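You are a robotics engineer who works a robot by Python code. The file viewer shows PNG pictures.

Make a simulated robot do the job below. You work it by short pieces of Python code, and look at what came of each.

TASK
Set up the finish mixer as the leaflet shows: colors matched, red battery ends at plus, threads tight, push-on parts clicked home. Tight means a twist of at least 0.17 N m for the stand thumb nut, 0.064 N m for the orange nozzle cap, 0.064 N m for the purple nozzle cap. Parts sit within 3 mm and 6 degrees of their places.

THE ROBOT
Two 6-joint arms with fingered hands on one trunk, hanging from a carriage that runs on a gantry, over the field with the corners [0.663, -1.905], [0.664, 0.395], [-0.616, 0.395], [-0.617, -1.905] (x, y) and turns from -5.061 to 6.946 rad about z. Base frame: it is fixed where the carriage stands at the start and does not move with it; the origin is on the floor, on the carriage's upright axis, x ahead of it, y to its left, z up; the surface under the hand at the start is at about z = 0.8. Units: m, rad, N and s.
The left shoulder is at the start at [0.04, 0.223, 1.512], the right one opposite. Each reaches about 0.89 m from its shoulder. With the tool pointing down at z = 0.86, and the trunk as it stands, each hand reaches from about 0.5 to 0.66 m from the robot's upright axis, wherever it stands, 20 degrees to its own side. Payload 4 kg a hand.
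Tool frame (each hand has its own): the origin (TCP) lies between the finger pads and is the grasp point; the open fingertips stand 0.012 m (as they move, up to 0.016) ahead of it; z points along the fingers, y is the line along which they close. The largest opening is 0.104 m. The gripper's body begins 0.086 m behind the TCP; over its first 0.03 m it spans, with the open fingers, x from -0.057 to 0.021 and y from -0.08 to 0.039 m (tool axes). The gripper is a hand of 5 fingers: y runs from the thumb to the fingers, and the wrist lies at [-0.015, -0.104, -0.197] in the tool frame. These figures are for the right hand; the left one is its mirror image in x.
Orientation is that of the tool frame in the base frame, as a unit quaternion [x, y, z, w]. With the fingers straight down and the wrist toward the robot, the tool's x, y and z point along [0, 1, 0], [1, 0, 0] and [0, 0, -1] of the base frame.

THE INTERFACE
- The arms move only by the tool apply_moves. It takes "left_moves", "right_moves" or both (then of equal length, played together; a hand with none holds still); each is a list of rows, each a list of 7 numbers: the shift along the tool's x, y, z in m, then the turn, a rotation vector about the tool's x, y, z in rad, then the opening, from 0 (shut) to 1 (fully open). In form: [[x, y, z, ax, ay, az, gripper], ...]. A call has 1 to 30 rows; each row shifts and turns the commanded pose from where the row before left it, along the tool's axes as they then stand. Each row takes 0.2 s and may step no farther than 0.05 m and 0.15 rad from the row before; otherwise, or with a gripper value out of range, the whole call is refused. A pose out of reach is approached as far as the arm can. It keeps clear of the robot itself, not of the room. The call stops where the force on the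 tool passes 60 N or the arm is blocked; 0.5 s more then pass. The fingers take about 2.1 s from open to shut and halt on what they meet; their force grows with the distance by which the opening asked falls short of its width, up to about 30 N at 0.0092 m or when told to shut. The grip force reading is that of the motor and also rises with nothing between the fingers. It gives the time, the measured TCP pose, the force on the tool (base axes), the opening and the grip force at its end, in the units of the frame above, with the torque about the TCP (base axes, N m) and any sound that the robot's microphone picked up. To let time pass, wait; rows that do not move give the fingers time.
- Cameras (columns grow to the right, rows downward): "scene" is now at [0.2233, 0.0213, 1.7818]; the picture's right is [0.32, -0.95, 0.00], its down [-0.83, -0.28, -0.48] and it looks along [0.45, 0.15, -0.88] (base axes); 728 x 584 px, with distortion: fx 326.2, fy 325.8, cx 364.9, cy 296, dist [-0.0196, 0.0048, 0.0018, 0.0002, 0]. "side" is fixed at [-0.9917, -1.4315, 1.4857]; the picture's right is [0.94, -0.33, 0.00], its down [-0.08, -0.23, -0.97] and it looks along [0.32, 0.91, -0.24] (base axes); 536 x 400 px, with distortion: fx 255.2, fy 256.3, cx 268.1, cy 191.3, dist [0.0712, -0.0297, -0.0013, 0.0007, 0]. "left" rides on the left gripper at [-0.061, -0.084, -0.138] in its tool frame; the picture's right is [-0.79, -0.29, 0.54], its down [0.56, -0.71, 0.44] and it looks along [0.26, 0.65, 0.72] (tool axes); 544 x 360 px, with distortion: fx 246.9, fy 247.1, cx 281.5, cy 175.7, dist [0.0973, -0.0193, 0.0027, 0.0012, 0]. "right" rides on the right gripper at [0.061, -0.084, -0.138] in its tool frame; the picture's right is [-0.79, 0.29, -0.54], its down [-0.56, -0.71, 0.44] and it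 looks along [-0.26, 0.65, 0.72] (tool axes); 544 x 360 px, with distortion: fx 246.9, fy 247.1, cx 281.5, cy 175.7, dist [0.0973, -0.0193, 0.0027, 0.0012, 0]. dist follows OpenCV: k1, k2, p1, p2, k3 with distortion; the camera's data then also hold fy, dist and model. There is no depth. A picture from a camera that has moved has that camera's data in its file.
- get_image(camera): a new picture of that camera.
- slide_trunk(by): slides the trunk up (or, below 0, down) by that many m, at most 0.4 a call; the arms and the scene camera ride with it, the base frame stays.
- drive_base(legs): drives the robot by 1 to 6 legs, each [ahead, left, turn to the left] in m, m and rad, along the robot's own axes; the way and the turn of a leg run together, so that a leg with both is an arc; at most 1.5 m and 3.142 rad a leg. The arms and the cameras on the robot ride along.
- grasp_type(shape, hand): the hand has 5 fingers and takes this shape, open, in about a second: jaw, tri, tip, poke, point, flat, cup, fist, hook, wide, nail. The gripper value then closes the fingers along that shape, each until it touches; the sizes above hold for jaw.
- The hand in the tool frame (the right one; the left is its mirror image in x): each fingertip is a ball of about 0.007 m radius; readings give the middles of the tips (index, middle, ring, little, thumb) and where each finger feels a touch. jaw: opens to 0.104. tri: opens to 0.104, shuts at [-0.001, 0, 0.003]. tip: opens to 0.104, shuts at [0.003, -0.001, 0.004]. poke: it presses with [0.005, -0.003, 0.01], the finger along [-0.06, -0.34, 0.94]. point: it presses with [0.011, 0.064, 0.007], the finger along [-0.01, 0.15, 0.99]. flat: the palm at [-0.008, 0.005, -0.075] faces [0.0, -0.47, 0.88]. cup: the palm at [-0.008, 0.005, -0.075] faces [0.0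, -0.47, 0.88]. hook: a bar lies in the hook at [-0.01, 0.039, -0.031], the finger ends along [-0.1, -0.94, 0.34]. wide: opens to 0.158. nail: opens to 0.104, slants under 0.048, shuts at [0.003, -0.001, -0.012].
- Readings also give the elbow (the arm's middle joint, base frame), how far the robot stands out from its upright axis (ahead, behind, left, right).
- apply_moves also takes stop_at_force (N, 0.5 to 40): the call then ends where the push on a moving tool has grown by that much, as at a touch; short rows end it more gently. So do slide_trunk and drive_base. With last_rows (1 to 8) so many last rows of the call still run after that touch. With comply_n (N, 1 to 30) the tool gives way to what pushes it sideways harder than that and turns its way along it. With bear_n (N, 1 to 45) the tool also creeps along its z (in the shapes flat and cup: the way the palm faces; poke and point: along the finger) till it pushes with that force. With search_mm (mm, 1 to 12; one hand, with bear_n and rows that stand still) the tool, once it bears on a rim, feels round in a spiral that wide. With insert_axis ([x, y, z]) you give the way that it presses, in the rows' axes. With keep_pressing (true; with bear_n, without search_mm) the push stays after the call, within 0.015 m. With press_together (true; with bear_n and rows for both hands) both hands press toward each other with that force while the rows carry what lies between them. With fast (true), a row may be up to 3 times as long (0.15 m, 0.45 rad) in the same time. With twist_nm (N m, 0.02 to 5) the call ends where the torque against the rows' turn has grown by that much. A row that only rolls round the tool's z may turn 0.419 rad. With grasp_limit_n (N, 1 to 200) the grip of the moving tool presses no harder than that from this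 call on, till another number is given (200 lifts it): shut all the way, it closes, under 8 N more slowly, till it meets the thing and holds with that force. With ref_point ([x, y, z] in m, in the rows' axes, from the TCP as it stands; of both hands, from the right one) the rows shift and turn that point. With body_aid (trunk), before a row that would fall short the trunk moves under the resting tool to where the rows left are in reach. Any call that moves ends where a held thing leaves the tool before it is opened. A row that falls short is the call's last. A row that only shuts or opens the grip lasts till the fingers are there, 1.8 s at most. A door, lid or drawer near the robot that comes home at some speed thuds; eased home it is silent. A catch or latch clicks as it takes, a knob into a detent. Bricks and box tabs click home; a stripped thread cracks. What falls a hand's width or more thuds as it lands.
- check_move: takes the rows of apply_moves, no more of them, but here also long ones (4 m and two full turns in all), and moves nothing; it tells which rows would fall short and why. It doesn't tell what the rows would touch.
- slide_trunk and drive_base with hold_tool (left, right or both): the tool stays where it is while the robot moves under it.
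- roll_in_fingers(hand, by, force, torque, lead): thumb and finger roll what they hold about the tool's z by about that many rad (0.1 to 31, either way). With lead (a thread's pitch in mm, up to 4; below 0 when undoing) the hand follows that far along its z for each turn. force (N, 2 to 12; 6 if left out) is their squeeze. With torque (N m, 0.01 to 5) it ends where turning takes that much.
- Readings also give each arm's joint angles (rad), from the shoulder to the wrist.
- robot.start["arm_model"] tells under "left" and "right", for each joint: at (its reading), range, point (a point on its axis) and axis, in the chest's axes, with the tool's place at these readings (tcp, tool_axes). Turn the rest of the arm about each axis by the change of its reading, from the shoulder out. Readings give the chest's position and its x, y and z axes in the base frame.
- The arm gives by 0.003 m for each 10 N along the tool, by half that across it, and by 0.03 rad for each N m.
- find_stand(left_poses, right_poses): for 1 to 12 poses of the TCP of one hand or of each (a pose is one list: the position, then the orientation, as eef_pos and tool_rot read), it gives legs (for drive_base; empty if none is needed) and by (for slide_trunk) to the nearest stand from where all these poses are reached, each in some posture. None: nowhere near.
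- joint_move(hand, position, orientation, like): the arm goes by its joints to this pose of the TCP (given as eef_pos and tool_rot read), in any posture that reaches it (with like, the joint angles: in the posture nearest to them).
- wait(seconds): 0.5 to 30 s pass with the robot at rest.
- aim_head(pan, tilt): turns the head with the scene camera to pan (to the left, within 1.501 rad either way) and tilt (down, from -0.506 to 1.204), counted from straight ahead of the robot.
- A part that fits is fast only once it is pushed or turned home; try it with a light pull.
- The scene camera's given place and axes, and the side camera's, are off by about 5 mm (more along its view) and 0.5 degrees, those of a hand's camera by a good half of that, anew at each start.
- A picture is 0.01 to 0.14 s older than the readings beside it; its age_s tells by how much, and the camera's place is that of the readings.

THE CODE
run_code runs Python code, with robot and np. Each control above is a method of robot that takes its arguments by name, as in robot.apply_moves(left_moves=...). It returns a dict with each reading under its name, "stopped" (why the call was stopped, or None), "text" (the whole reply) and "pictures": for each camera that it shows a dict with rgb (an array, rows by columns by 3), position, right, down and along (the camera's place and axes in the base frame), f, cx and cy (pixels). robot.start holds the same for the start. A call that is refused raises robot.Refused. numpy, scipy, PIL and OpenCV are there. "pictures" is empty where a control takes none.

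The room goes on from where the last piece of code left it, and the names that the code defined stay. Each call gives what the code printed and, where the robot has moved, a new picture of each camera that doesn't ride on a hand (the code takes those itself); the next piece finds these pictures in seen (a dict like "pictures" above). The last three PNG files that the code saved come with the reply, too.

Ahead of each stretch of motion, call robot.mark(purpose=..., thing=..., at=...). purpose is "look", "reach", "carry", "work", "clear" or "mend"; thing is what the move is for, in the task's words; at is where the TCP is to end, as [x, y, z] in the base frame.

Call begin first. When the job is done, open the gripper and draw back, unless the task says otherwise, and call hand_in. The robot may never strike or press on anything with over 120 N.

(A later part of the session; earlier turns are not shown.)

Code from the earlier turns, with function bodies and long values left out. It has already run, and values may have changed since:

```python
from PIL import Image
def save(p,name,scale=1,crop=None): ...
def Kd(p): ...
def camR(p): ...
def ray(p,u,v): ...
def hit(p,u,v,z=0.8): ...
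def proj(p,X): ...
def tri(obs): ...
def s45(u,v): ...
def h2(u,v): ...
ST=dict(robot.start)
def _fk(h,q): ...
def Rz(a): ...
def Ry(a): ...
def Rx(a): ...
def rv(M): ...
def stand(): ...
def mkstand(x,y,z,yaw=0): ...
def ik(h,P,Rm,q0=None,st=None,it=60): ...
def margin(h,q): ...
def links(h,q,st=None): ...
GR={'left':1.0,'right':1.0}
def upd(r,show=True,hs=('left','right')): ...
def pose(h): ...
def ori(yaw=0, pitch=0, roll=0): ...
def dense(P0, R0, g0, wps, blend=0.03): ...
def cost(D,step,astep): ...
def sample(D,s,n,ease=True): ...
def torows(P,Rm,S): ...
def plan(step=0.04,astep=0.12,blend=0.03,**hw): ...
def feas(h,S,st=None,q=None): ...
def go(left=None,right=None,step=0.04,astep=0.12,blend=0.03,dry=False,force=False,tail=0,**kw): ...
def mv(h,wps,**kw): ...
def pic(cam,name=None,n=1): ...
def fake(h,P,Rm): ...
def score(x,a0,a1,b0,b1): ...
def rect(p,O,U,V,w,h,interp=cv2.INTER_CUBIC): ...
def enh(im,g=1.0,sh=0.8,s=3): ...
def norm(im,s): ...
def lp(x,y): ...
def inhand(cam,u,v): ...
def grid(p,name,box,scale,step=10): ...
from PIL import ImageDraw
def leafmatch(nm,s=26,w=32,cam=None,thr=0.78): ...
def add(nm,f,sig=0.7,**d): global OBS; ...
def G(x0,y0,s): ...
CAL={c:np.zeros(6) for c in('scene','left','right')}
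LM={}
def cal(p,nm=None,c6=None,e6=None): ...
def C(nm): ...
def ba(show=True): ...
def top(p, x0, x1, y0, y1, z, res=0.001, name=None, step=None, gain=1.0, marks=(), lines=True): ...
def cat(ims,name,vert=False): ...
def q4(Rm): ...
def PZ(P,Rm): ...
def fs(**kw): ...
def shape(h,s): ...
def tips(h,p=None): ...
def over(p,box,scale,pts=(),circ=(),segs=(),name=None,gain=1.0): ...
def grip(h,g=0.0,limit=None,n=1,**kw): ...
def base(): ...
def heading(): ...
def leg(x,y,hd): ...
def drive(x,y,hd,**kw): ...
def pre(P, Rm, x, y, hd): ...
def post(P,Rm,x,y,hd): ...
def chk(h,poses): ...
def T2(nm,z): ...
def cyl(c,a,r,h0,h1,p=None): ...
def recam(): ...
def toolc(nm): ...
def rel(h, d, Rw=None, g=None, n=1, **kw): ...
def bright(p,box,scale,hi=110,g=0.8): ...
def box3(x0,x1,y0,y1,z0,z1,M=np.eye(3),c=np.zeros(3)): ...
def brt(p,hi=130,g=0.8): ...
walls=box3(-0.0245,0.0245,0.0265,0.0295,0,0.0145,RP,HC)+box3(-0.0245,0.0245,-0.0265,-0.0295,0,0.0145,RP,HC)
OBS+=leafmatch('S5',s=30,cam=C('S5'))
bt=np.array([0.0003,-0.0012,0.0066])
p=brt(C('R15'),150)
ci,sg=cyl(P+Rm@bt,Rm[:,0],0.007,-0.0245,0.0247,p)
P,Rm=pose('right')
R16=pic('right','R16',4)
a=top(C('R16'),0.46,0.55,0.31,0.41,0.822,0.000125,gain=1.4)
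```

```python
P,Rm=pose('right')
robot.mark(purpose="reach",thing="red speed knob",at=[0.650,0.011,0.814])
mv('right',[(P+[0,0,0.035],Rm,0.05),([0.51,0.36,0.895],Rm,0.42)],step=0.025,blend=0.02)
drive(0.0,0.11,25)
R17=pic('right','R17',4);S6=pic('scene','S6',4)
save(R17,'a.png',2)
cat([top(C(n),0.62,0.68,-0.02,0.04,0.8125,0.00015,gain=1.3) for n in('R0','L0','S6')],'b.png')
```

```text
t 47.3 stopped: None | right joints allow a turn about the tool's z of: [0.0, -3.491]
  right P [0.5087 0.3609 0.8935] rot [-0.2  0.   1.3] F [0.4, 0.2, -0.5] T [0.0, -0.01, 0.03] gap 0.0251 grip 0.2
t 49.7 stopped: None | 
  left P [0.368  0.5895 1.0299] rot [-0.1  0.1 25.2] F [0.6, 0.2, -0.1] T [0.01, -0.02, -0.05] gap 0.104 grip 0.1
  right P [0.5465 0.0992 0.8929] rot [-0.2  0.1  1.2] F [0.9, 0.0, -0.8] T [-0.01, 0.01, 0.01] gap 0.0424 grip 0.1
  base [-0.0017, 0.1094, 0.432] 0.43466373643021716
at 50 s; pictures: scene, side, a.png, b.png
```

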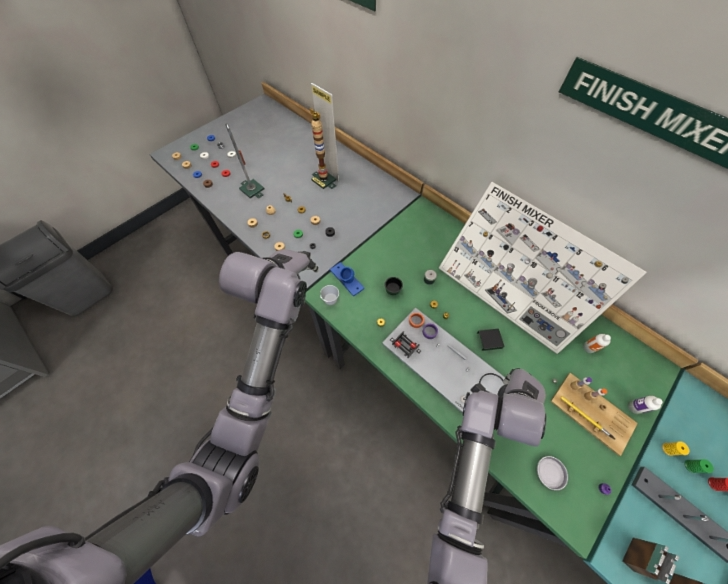

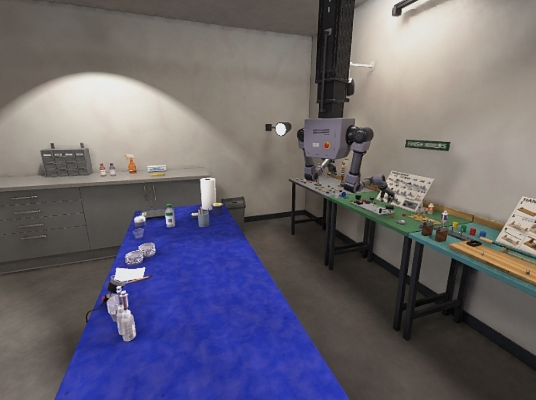

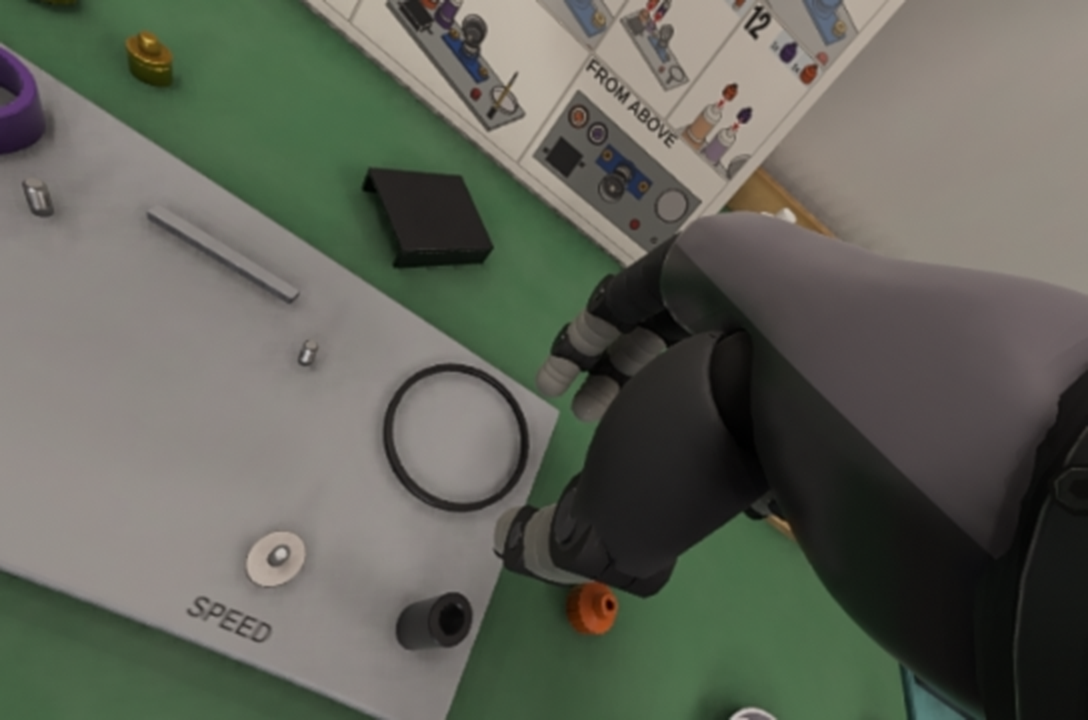

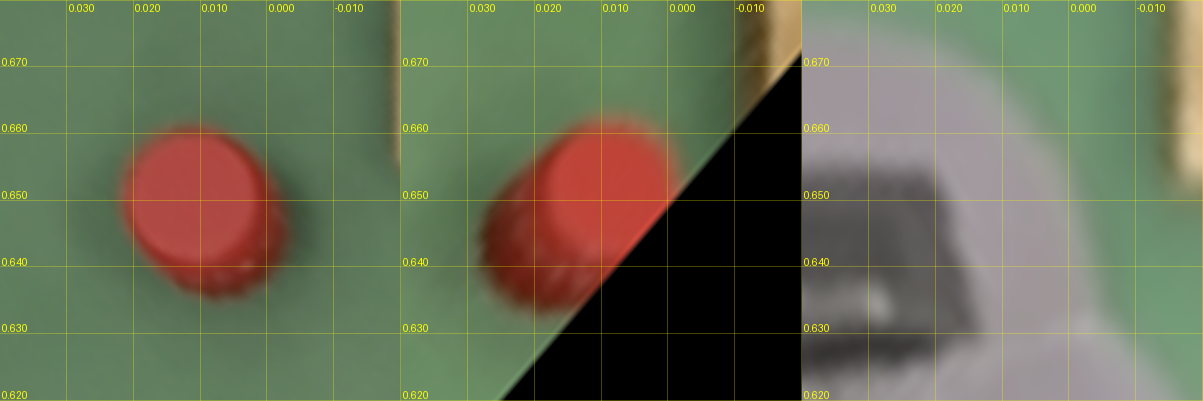

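```python
def zoomrow(items,name,w=22,s=8,hi=200):
    ims=[]
    for nm,X in items:
        p=C(nm);u,v=proj(p,X);u,v=int(round(u)),int(round(v))
        im=bright(p,(u-w,v-w,u+w,v+w),s,hi,0.9);ImageDraw.Draw(im).text((3,3),'%s %d,%d'%(nm,u-w,v-w),fill=(255,255,0));ims.append(im)
    if name: cat(ims,name)
    return ims
def sheet(ims,name,cols=4):
    w,h=ims[0].size;o=Image.new('RGB',(w*cols,h*((len(ims)+cols-1)//cols)))
    for i,im in enumerate(ims): o.paste(im,((i%cols)*w,(i//cols)*h))
    o.save(name)
ims=[]
for X in([0.4976,0.153,0.82],[0.568,0.292,0.82],[0.569,0.191,0.82]):
    for nm in('R17','L0','S2','R5'):
        ims.append(top(C(nm),X[0]-0.018,X[0]+0.018,X[1]-0.018,X[1]+0.018,0.815,0.0001,gain=1.1))
sheet(ims,'a.png')
for nm in('R17','L0','S2','R5'): print(C(nm)['position'])
```

```text
[0.4594 0.1582 1.0363]
[0.4388 0.2434 1.1805]
[0.3089 0.241  1.6872]
[0.4285 0.4181 1.0265]
at 50 s; pictures: a.png
```

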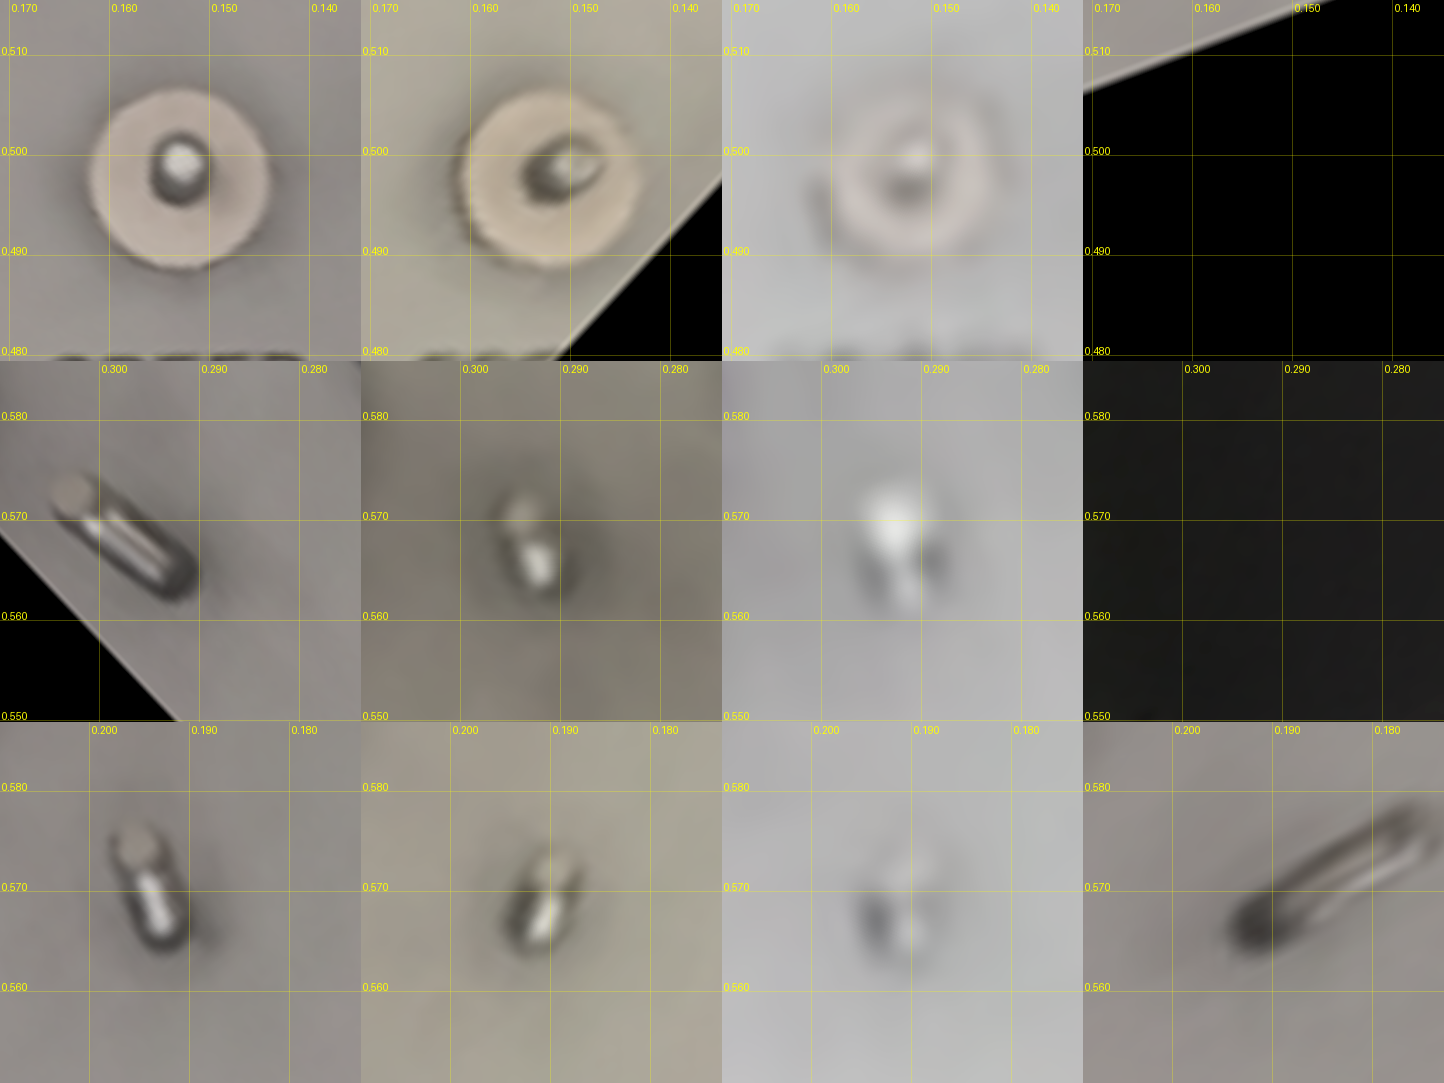

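```python
add('R17',T2('R17',0.815),0.4,spd=(0.4993,0.1526),spdD=(0.4976,0.153),stL=(0.5725,0.3027),stLb=(0.5645,0.2927),stR=(0.5747,0.1954),stRb=(0.5665,0.1926))
add('L0',T2('L0',0.815),0.5,spd=(0.499,0.1494),spdD=(0.4976,0.1516),stL=(0.5703,0.294),stLb=(0.5645,0.2915),stR=(0.572,0.1895),stRb=(0.566,0.192))
add('R5',T2('R5',0.815),0.7,stR=(0.576,0.1755),stRb=(0.5663,0.1915))
add('R17',h2,0.5,pFR=(559,409),cov1=(461,176),cov2=(493,248),cov3=(399,250),cov4=(369,168))
add('R0',T2('R0',0.8125),0.4,knob=(0.6507,0.0117));add('L0',T2('L0',0.8125),0.5,knob=(0.652,0.0083))
OBS=[o for o in OBS if not(o[1]=='knob' and o[0][0]=='S')]
OBS+=leafmatch('R17',s=30,cam=C('R17'))+leafmatch('S6',s=30,cam=C('S6'))
ba(False);print(CAL)
for k in('spd','spdD','stL','stLb','stR','stRb','knob','cov1','cov2','cov3','cov4','pFR','plusL'): print(k,LM[k],end='; ')
KN=LM['knob'].copy();Rk=ori(0)
Pg=np.array([KN[0],KN[1],0])-Rk@[-0.0012,0,0];Pg[2]=0.8135
print(mv('right',[(Pg+[0,0,0.06],Rk,0.42),(Pg,Rk,0.4)],dry=True), chk('right',[([0.4975,0.153,0.83],ori(0))]))
```

```text
{'scene': array([ 0.0019, -0.0026,  0.0069, -0.0061,  0.0017, -0.0073]), 'left': array([-0.0042,  0.0003,  0.0004,  0.0045,  0.0009,  0.0007]), 'right': array([ 0.0024,  0.0008, -0.005 ,  0.0046, -0.0055,  0.0038])}
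spd [0.4974 0.152  0.8233]; spdD [0.4971 0.1521 0.8155]; stL [0.5651 0.2923 0.8289]; stLb [0.5645 0.2918 0.8142]; stR [0.5666 0.1919 0.8294]; stRb [0.5662 0.1917 0.8146]; knob [0.6496 0.0108 0.8159]; cov1 [0.729  0.1967 0.8181]; cov2 [0.6941 0.1552 0.8172]; cov3 [0.6484 0.1933 0.8133]; cov4 [0.6831 0.2351 0.8177]; pFR [0.6219 0.0715 0.8144]; plusL [0.4902 0.3962 0.817 ]; right 6 rows {'err': 0.0, 'marg': 0.26, 'sing': np.float64(0.73), 'dq': np.float64(0.17), 'q': array([ 0.26,  0.1 ,  0.  ,  1.05, -0.25, -0.73,  0.57])}
chk ["right hand would fall short: row 1 (row 1: the arm would meet the robot's body; short by 0.09 m and 0.035 rad; another posture of the arm reaches the last pose; with body_aid the robot looks for a place from which the rows are in reach)"]
True False
at 50 s; pictures: scene, side
```

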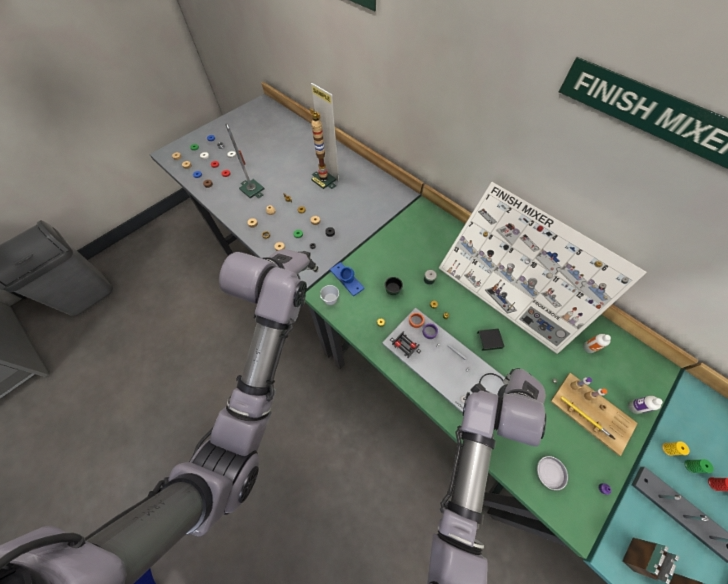

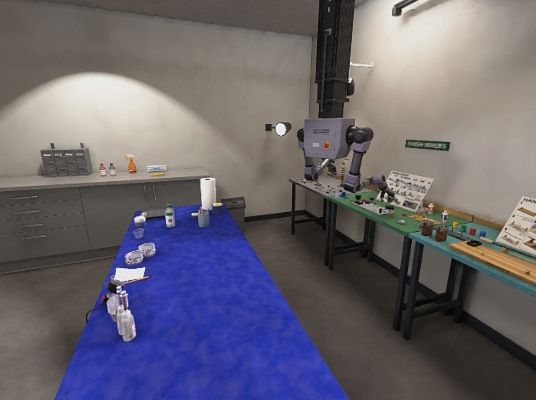

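```python
for yw in(25,35,45): print(yw,end=' ');chk('right',[([0.4975,0.153,0.87],ori(yw)),([0.4975,0.153,0.825],ori(yw))])
Rk=ori(15)
Pg=np.array([KN[0],KN[1],0])-Rk@[-0.0012,0,0];Pg[2]=0.8135
mv('right',[(Pg+[-0.01,0.01,0.07],Rk,0.42),(Pg+[0,0,0.025],Rk,0.4)],blend=0.04)
R18=pic('right','R18',3);p=brt(C('R18'),170);P,Rm=toolc('R18');print(P,ST['right_fingertips'])
ci,sg=cyl(KN,[0,0,1],0.0105,-0.016,0,p)
over(p,(200,160,340,300),5,circ=ci+[(P+Rm@t,0.007) for t in np.array(ST['right_fingertips'])[[0,1,4]]],segs=sg,name='a.png')
```

```text
25 chk ["right hand would fall short: row 1, 2 (row 1: the arm would meet the robot's body; short by 0.068 m and 0.367 rad; the last pose is in reach with the trunk moved by 0.1 m; with body_aid the robot looks for a place from which the rows are in reach)"]
35 chk ["right hand would fall short: row 1, 2 (row 1: the arm would meet the robot's body; short by 0.061 m and 0.471 rad; another posture of the arm reaches the last pose; with body_aid the robot looks for a place from which the rows are in reach)"]
45 chk ok
t 51.4 stopped: None | right joints allow a turn about the tool's z of: [1.571, -1.222]
  right P [0.6515 0.0118 0.8396] rot [ 0.   0.2 14.5] F [-0.8, 0.4, -0.2] T [0.02, -0.02, -0.01] gap 0.0417 grip 0.0
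[0.6516 0.0119 0.8401] [[0.0074, 0.0279, 0.0039], [-0.0102, 0.028, 0.0035], [-0.0249, -0.007, -0.0551], [-0.042, -0.0091, -0.0623], [-0.0002, -0.029, 0.0038]]
at 51 s; pictures: scene, side, a.png
```

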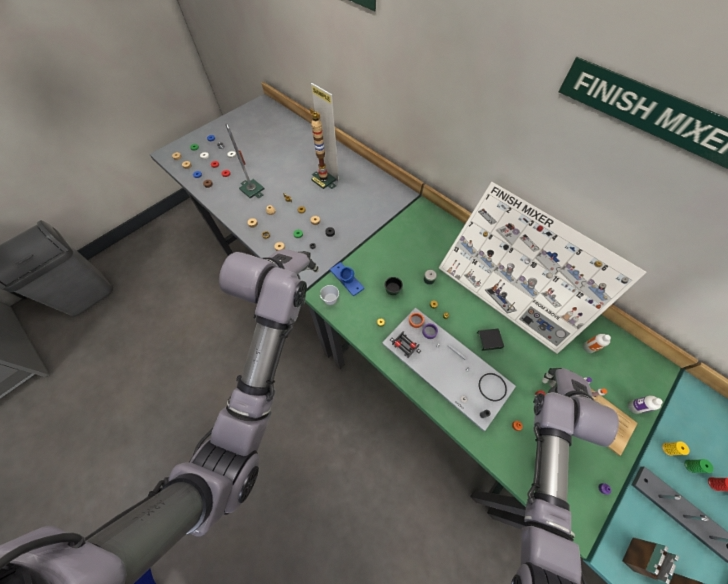

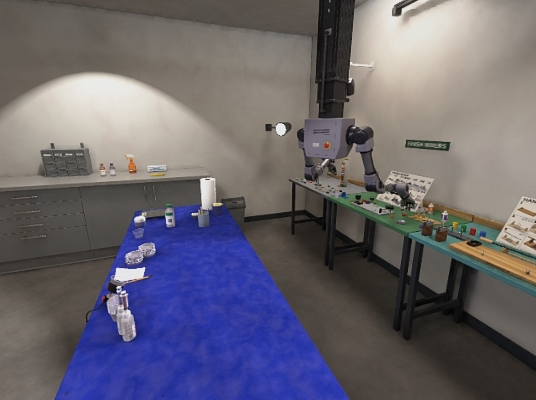

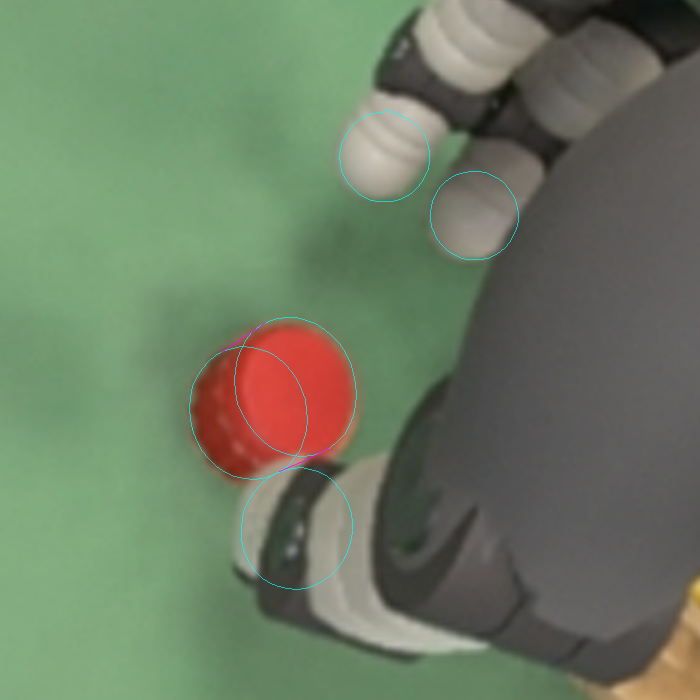

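```python
Pg[2]=0.8140
rel('right',Pg-(toolc('R18')[0]+pose('right')[0])/2,n=3,g=0.34)
grip('right',0.0,limit=16,n=3)
R19=pic('right','R19',3);p=brt(C('R19'),170);P,Rm=toolc('R19');kt=Rm.T@(KN-P);print(P,kt)
ci,sg=cyl(KN,[0,0,1],0.0105,-0.016,0,p)
over(p,(220,170,340,290),5,circ=ci+[(P+Rm@t,0.007) for t in np.array(ST['right_fingertips'])[[0,1,4]]],segs=sg,name='a.png')
```

```text
t 52.5 stopped: None | right joints allow a turn about the tool's z of: [1.396, -1.047]
  right P [0.6488 0.0115 0.813 ] rot [ 0.   0.2 15.1] F [0.7, -0.3, -1.2] T [0.01, 0.01, -0.02] gap 0.0331 grip 0.2
t 54.4 stopped: None | right joints allow a turn about the tool's z of: [1.396, -1.047]
  right P [0.6484 0.011  0.813 ] rot [ 0.   0.2 15.1] F [0.4, 0.4, -0.3] T [0.0, 0.03, 0.0] gap 0.0126 grip 16.6
    right_mean force: [-0.06, -0.04, 0.1]
    right_touch: [[0.0029, 0.008, 0.0048], [-0.009, 0.0106, 0.0039], -, -, [-0.0021, -0.0102, 0.0025]]
   tips [[0.0059, 0.011, 0.0041], [-0.01, 0.0152, 0.0044]] [0.0, -0.0141, 0.0021]
[0.648  0.0134 0.8142] [-0.0029  0.0009 -0.0017]
at 54 s; pictures: scene, side, a.png
```

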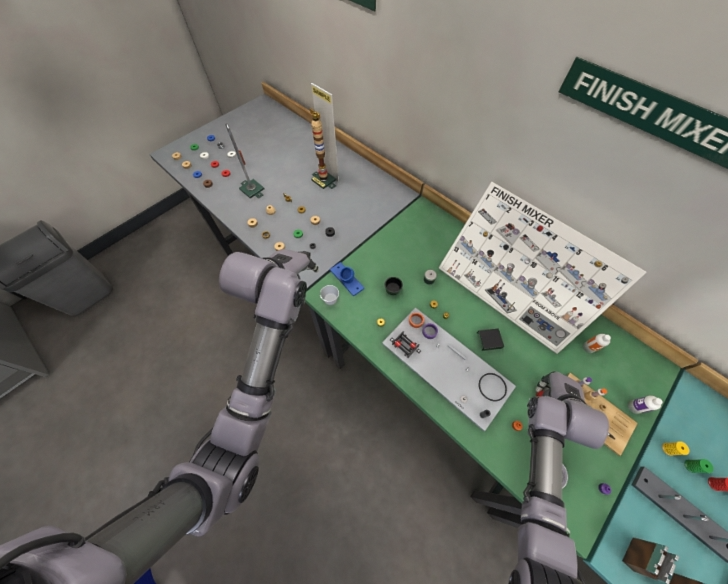

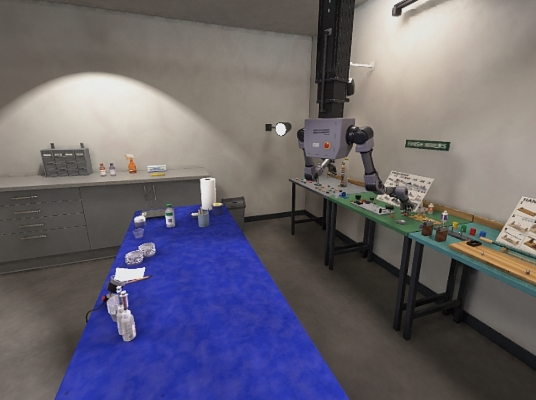

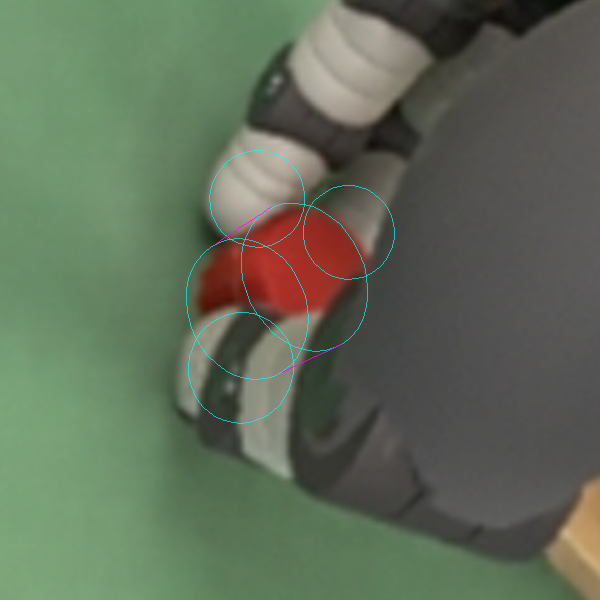

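```python
STB=(-0.052,0.172,25)
robot.mark(purpose="carry",thing="red speed knob",at=[0.497,0.156,0.83])
Pa,Ra=pre([0.4965,0.1565,0.868],ori(5),*STB);print(Pa)
P,Rm=pose('right')
mv('right',[(P+[0,0,0.05],Rm),(Pa,Ra)],blend=0.03,step=0.03)
drive(*STB)
R20=pic('right','R20',4);p=brt(C('R20'),170);P,Rm=toolc('R20');print(P)
kt=np.array([-0.0045,0.0005,-0.0025])
ci,sg=cyl(P+Rm@kt,-Rm[:,2],0.010,-0.016,0,p);c2,s2=cyl([0.4972,0.152,0.8155],[0,0,1],0.003,0,0.009,p)
over(p,(220,190,330,300),8,circ=ci+c2+[([0.4972,0.152,0.8155],0.009,[0,0,1])],segs=sg+s2,name='a.png')
```

```text
[0.5468 0.0925 0.868 ]
t 56.4 stopped: None | right joints allow a turn about the tool's z of: [0.175, -3.142]
  right P [0.547  0.0937 0.8687] rot [ 0.  -0.3  4.8] F [-0.4, 0.5, -0.6] T [0.02, 0.0, 0.02] gap 0.0126 grip 16.2
    right_touch: [[0.0029, 0.0083, 0.0038], [-0.0087, 0.0112, 0.0043], -, -, [-0.002, -0.0097, 0.0031]]
t 57.7 stopped: None | 
  left P [0.3177 0.6551 1.0297] rot [-0.1  0.2 25.3] F [0.3, -1.2, 0.1] T [0.0, 0.0, -0.04] gap 0.104 grip 0.0
  right P [0.4977 0.1579 0.8693] rot [ 0.  -0.3  4.9] F [0.4, 0.4, 0.7] T [-0.02, -0.05, -0.01] gap 0.0126 grip 15.8
    right_touch: [[0.003, 0.0076, 0.0033], [-0.0087, 0.0107, 0.004], -, -, [-0.0026, -0.0081, 0.0031]]
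  base [-0.0484, 0.1729, 0.435] 0.43663320090504565
[0.4972 0.157  0.8679]
at 58 s; pictures: scene, side, a.png
```

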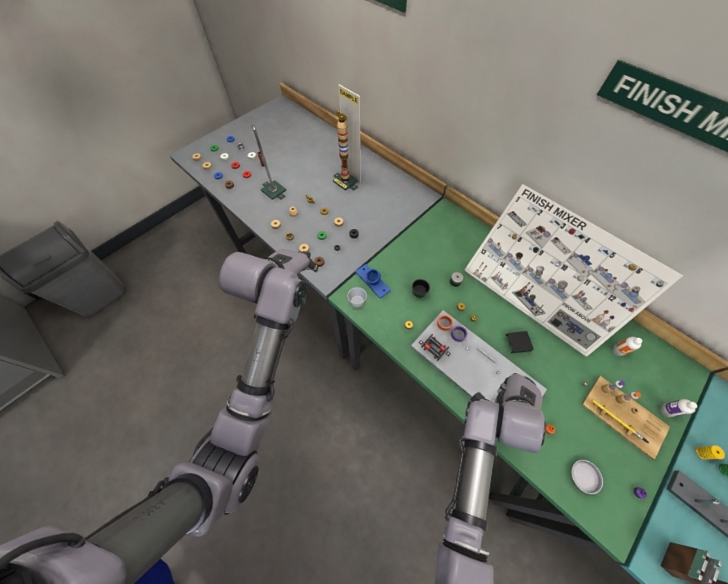

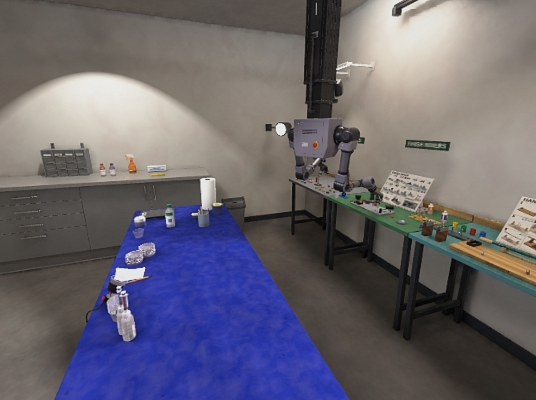

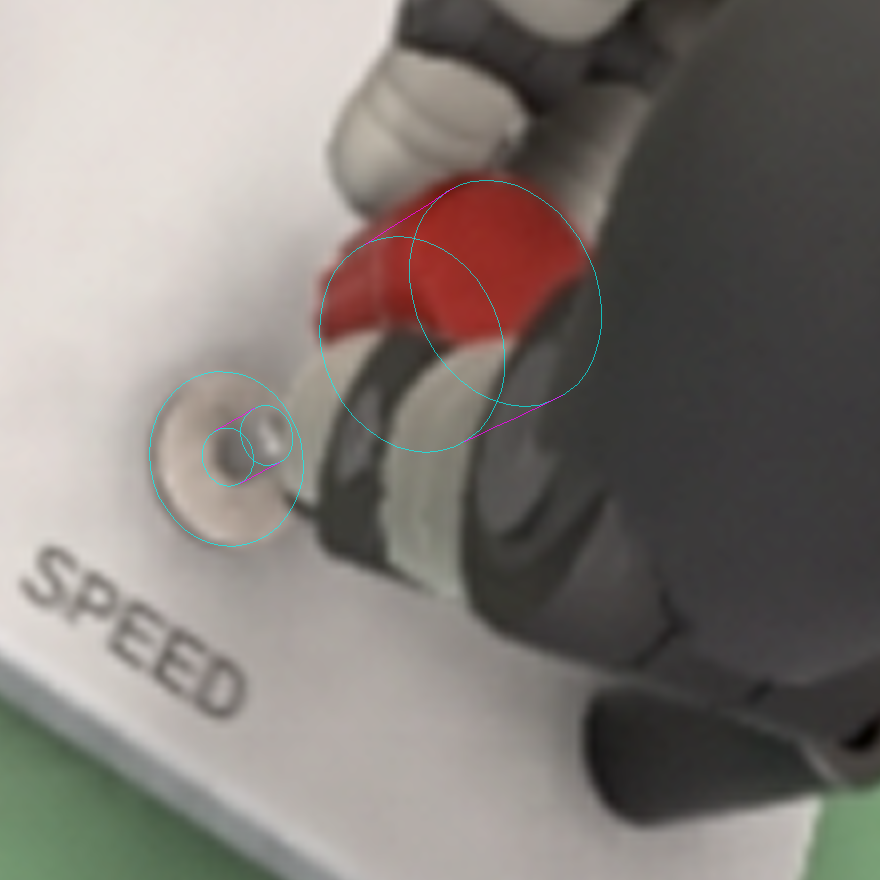

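```python
kt=np.array([-0.0044,0.0012,-0.0025])
P,Rm=toolc('R20');d=np.array([0.4975,0.151,0])-(P+Rm@kt);print(d)
rel('right',[d[0],d[1],-0.026],n=3)
rel('right',[0,0,-0.014],n=7,stop_at_force=4)
R21=pic('right','R21',3);p=brt(C('R21'),170);P,Rm=toolc('R21');print(P)
ci,sg=cyl(P+Rm@kt,-Rm[:,2],0.010,-0.016,0,p)
over(p,(220,190,330,300),6,circ=ci+[([0.4972,0.152,0.8155],0.009,[0,0,1])],segs=sg,name='a.png')
```

```text
[-0.0013 -0.0017 -0.8704]
t 58.7 stopped: None | right joints allow a turn about the tool's z of: [0.349, -2.618]
  right P [0.4961 0.155  0.8432] rot [ 0.  -0.3  4.9] F [-0.1, 0.6, 0.5] T [0.0, 0.0, -0.03] gap 0.0126 grip 15.7
    right_touch: [[0.003, 0.0076, 0.0045], [-0.0086, 0.0113, 0.0041], -, -, [-0.0024, -0.0095, 0.0033]]
t 60.5 stopped: None | right joints allow a turn about the tool's z of: [0.349, -2.443] | heard: snap
  right P [0.4953 0.1565 0.8296] rot [-0.1 -0.4  5.1] F [0.4, -0.8, 2.3] T [-0.03, 0.02, 0.02] gap 0.0119 grip 15.8
    right_touch: [[0.0031, 0.0069, 0.0038], [-0.0093, 0.01, 0.0036], -, -, [-0.0011, -0.0099, 0.0028]]
[0.4962 0.1564 0.83  ]
at 60 s; pictures: scene, side, a.png
```

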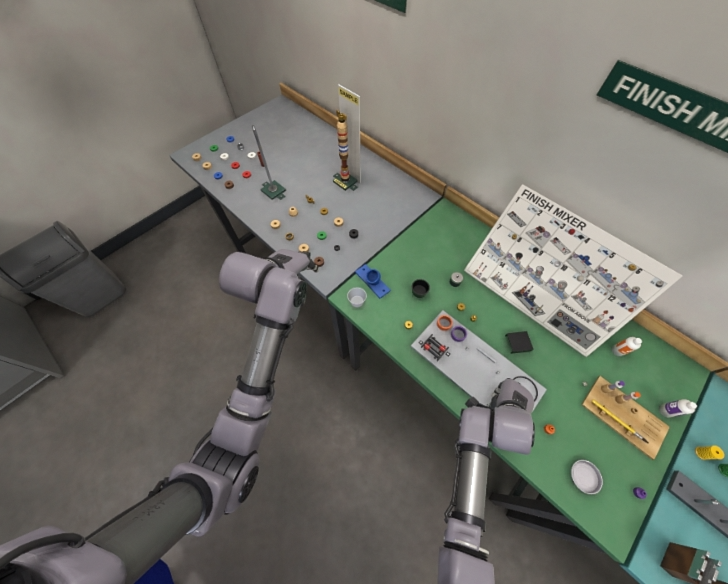

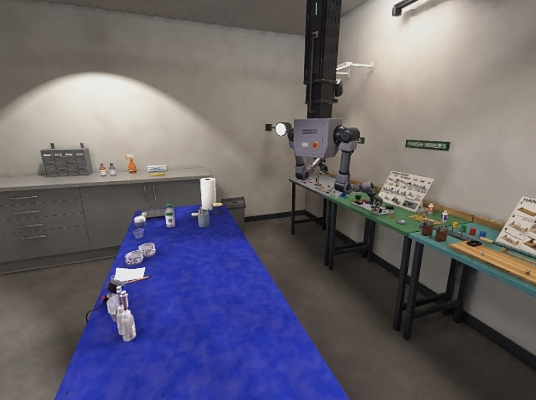

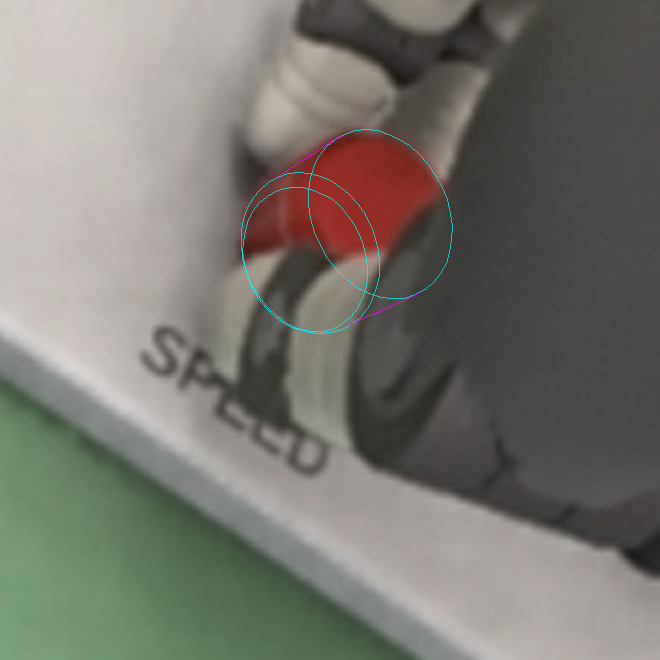

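```python
robot.mark(purpose="work",thing="red speed knob",at=[0.496,0.156,0.829])
def zrows(h,dz,n,still=0,axis=(0,0,1),**kw):
    a=np.array(axis,float)*dz/n
    return upd(robot.apply_moves(**{h+'_moves':[[*map(float,a),0,0,0,GR[h]]]*n+[[0,0,0,0,0,0,GR[h]]]*still},**kw),hs=(h,))
zrows('right',0.0025,2,2)
zrows('right',-0.0048,3,2)
```

```text
t 61.3 stopped: None | right joints allow a turn about the tool's z of: [0.349, -2.443]
  right P [0.4969 0.1556 0.8284] rot [ 0.  -0.5  5.1] F [0.0, 0.1, 6.2] T [0.01, -0.02, 0.04] gap 0.012 grip 16.0
    right_mean force: [0.41, -0.11, 5.72]
    right_touch: [[0.0031, 0.0073, 0.004], [-0.0093, 0.01, 0.0041], -, -, [-0.0014, -0.01, 0.0027]]
t 62.4 stopped: None | right joints allow a turn about the tool's z of: [0.349, -2.443]
  right P [0.4974 0.1561 0.8297] rot [ 0.2 -0.2  5.1] F [2.4, 1.1, -2.8] T [-0.03, -0.05, 0.05] gap 0.0115 grip 15.9
    right_mean force: [3.44, 0.9, -3.72]
    right_touch: [[0.003, 0.0074, 0.003], [-0.0089, 0.0108, 0.0036], -, -, [-0.0015, -0.0088, 0.0028]]
at 62 s; pictures: scene, side
```

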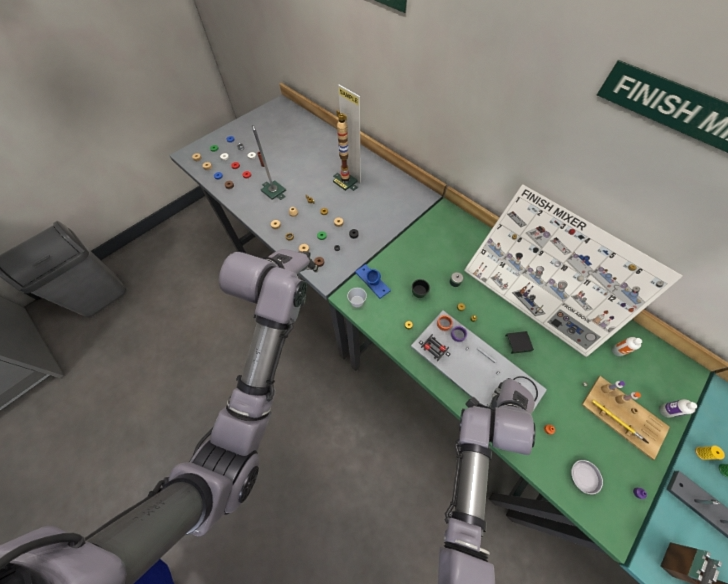

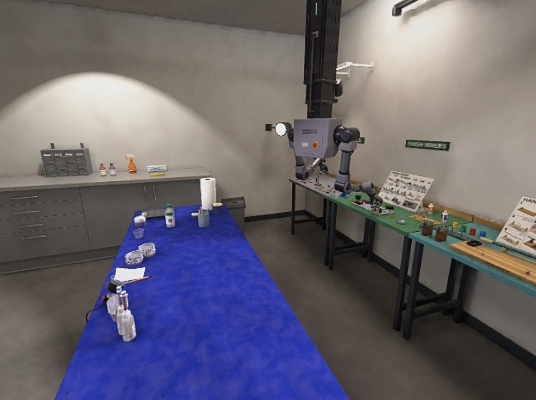

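```python
CV=np.array([0.6887,0.1951,0.8175]);Rc=ori(50.2)
robot.mark(purpose="clear",thing="red speed knob",at=[0.497,0.156,0.87])
grip('right',0.33)
STB=(0.13,0.16,25)
Pa,Ra=pre([0.687,0.196,0.875],Rc,*STB);print(Pa)
P,Rm=pose('right')
robot.mark(purpose="reach",thing="battery cover",at=[0.688,0.196,0.814])
mv('right',[(P+[0,0,0.035],Rm,0.42),(Pa,Ra,0.72)],blend=0.02,step=0.03)
drive(*STB)
R22=pic('right','R22',4);p=brt(C('R22'),170);P,Rm=toolc('R22');print(P,ST['right_fingertips'])
cb=lambda c,M:box3(-0.02985,0.02985,-0.02715,0.02715,0,0.0175,M,c)
over(p,(150,130,360,340),4,segs=cb(CV,Rc),name='a.png')
```

```text
t 64.8 stopped: None | right joints allow a turn about the tool's z of: [0.349, -2.443]
  right P [0.4973 0.1561 0.8296] rot [ 0.1 -0.2  5.1] F [0.1, 0.0, 0.4] T [0.0, 0.0, 0.02] gap 0.0335 grip 0.0
    right_mean force: [0.4, 0.16, -0.48]
   tips [[0.0082, 0.0234, 0.0034], [-0.0105, 0.0235, 0.0038]] [-0.0001, -0.0245, 0.0035]
[0.5084 0.2095 0.875 ]
t 67.1 stopped: None | right joints allow a turn about the tool's z of: [0.524, -1.745]
  right P [0.5073 0.2094 0.8766] rot [-0.3 -0.3 50. ] F [0.4, 0.0, 0.2] T [-0.01, -0.01, 0.04] gap 0.0749 grip 0.1
t 68.8 stopped: None | 
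  left P [0.4955 0.6409 1.0303] rot [-0.1  0.2 25.3] F [0.3, -0.9, -0.3] T [0.01, -0.01, -0.01] gap 0.104 grip 0.1
  right P [0.6851 0.1953 0.8754] rot [-0.2 -0.3 49.9] F [0.1, -0.1, -0.2] T [-0.02, -0.03, -0.03] gap 0.076 grip 0.1
  base [0.1244, 0.159, 0.435] 0.4365425809560409
[0.6851 0.1944 0.8757] [[0.0098, 0.0438, 0.004], [-0.0107, 0.0442, 0.0034], [-0.026, -0.0077, -0.0545], [-0.0416, -0.01, -0.0613], [0.0005, -0.0452, 0.0033]]
at 69 s; pictures: scene, side, a.png
```

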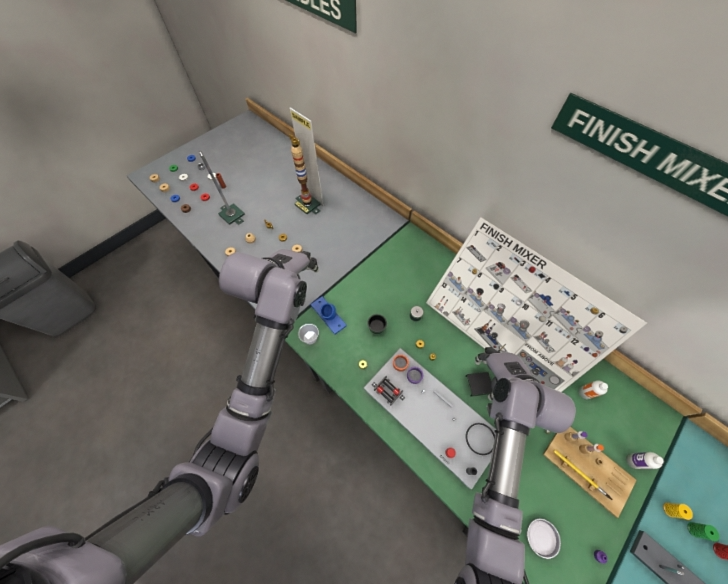

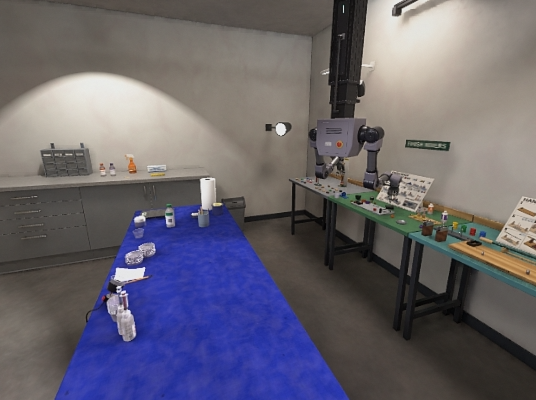

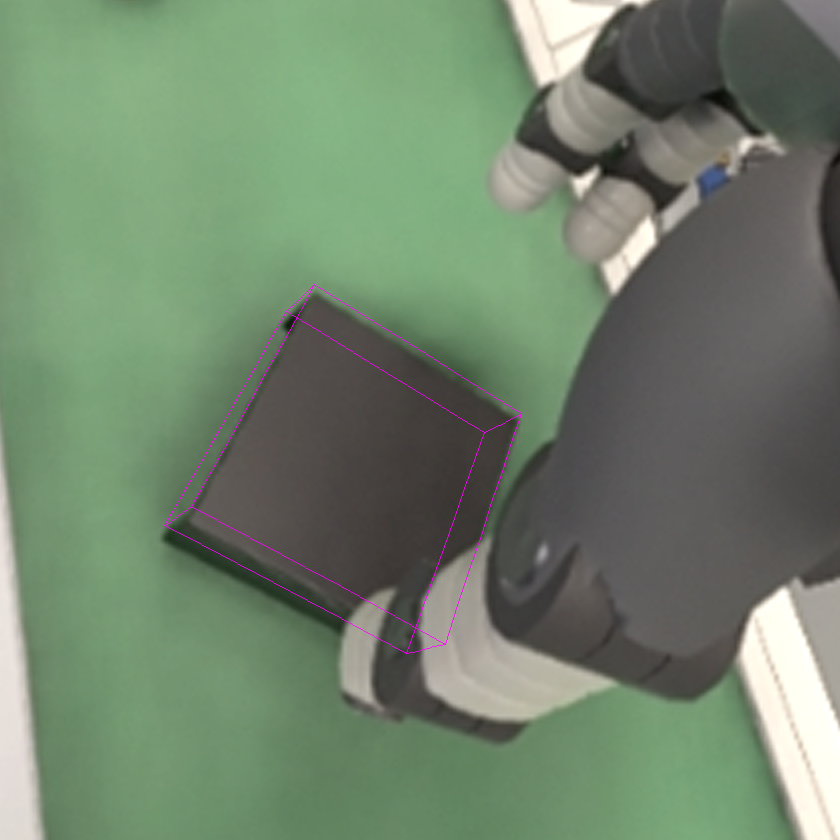

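```python
Pg=CV+Rc@[0.001,-0.0013,0];Pg[2]=0.8142
rel('right',Pg-toolc('R22')[0],n=4,g=0.64)
grip('right',0.0,limit=12,n=3)
R23=pic('right','R23',3);p=brt(C('R23'),170);P,Rm=toolc('R23');print(P,Rm.T@(CV-P))
ct=np.array([-0.001,0.0,0.8142-0.8175])
over(p,(180,130,380,330),4,segs=cb(P+Rm@ct,Rm),name='a.png')
```

```text
t 70.0 stopped: None | right joints allow a turn about the tool's z of: [0.698, -1.222]
  right P [0.6868 0.1959 0.8135] rot [-0.1 -0.3 49.9] F [-0.1, -0.8, -0.4] T [0.01, -0.01, 0.01] gap 0.068 grip 0.1
t 71.7 stopped: None | right joints allow a turn about the tool's z of: [0.698, -1.222]
  right P [0.6867 0.1957 0.8138] rot [-0.1 -0.3 49.9] F [0.2, -0.2, 0.8] T [0.01, 0.0, -0.01] gap 0.0491 grip 11.9
    right_mean force: [-0.01, -0.17, 0.06]
    right_touch: [[0.0084, 0.0259, 0.0047], [-0.0104, 0.0267, 0.0042], -, -, [0.0004, -0.0299, 0.0032]]
   tips [[0.0081, 0.031, 0.0042], [-0.0105, 0.0309, 0.0037]] [-0.0002, -0.0351, 0.0029]
[0.687  0.1958 0.8157] [-0.0018  0.0005 -0.0018]
at 72 s; pictures: scene, side, a.png
```

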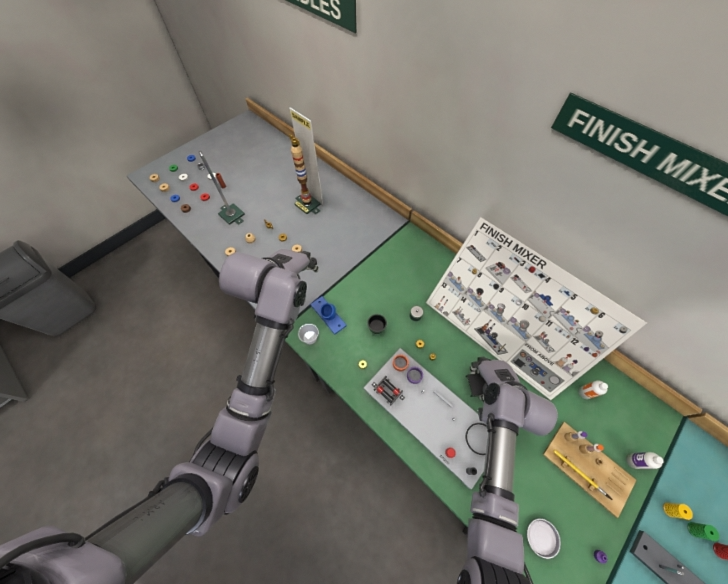

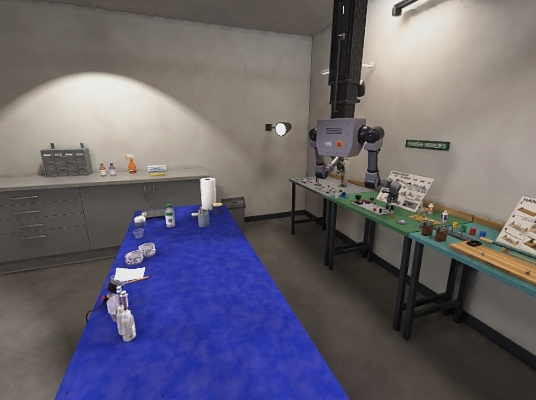

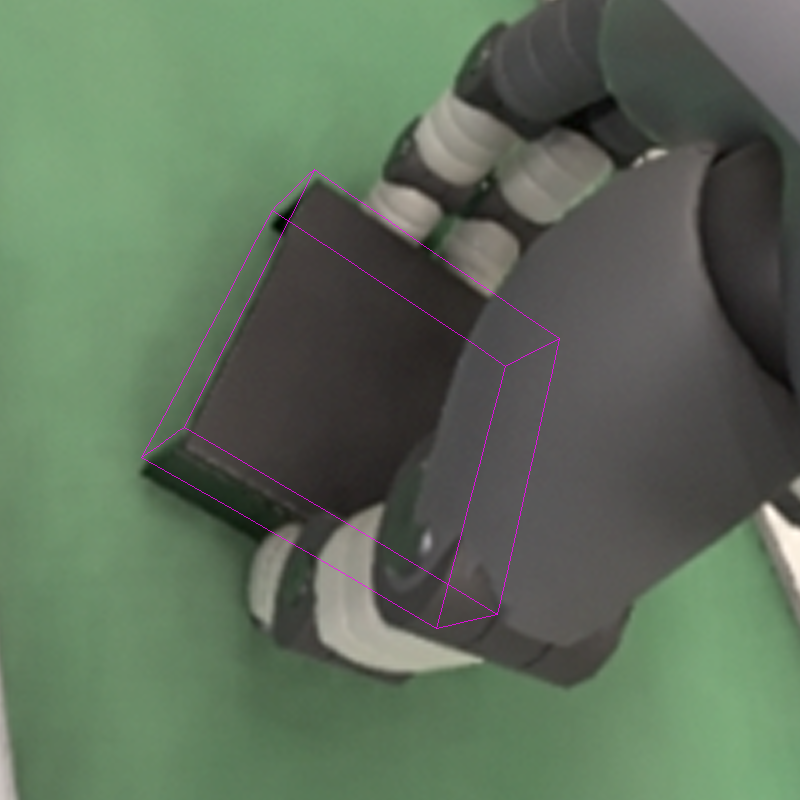

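```python
STB=(-0.035,0.37,25)
robot.mark(purpose="carry",thing="battery cover",at=[0.506,0.360,0.829])
Pa,Ra=pre([0.506,0.3595,0.868],ori(1.2),*STB);print(Pa)
P,Rm=pose('right')
mv('right',[(P+[0,0,0.04],Rm),(Pa,Ra)],blend=0.03,step=0.03)
drive(*STB)
R24=pic('right','R24',4);p=brt(C('R24'),130);P,Rm=toolc('R24');print(P)
ct=np.array([-0.0015,-0.0019,-0.0033])
over(p,(175,160,325,320),6,segs=cb(P+Rm@ct,Rm)+walls,name='a.png')
```

```text
[0.6659 0.1485 0.868 ]
t 74.0 stopped: None | right joints allow a turn about the tool's z of: [0.0, -3.491]
  right P [0.6663 0.1483 0.8679] rot [0.2 0.  1.1] F [0.1, -1.0, -0.9] T [0.03, 0.02, 0.02] gap 0.049 grip 11.8
    right_touch: [[0.0088, 0.0258, 0.0045], [-0.009, 0.0262, 0.004], -, -, [0.0003, -0.0303, 0.003]]
t 76.2 stopped: None | 
  left P [0.3359 0.8499 1.0303] rot [-0.1  0.2 25.3] F [0.1, 0.4, -0.1] T [0.0, 0.0, -0.05] gap 0.104 grip 0.1
  right P [0.5061 0.3591 0.8685] rot [0.2 0.  1.3] F [0.1, 0.1, -0.1] T [0.0, 0.02, -0.02] gap 0.049 grip 12.1
    right_touch: [[0.0075, 0.0259, 0.0042], [-0.0093, 0.0255, 0.0048], -, -, [-0.0002, -0.0301, 0.003]]
  base [-0.0353, 0.3667, 0.437] 0.4367661116326138
[0.5067 0.3603 0.8689]
at 76 s; pictures: scene, side, a.png
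```

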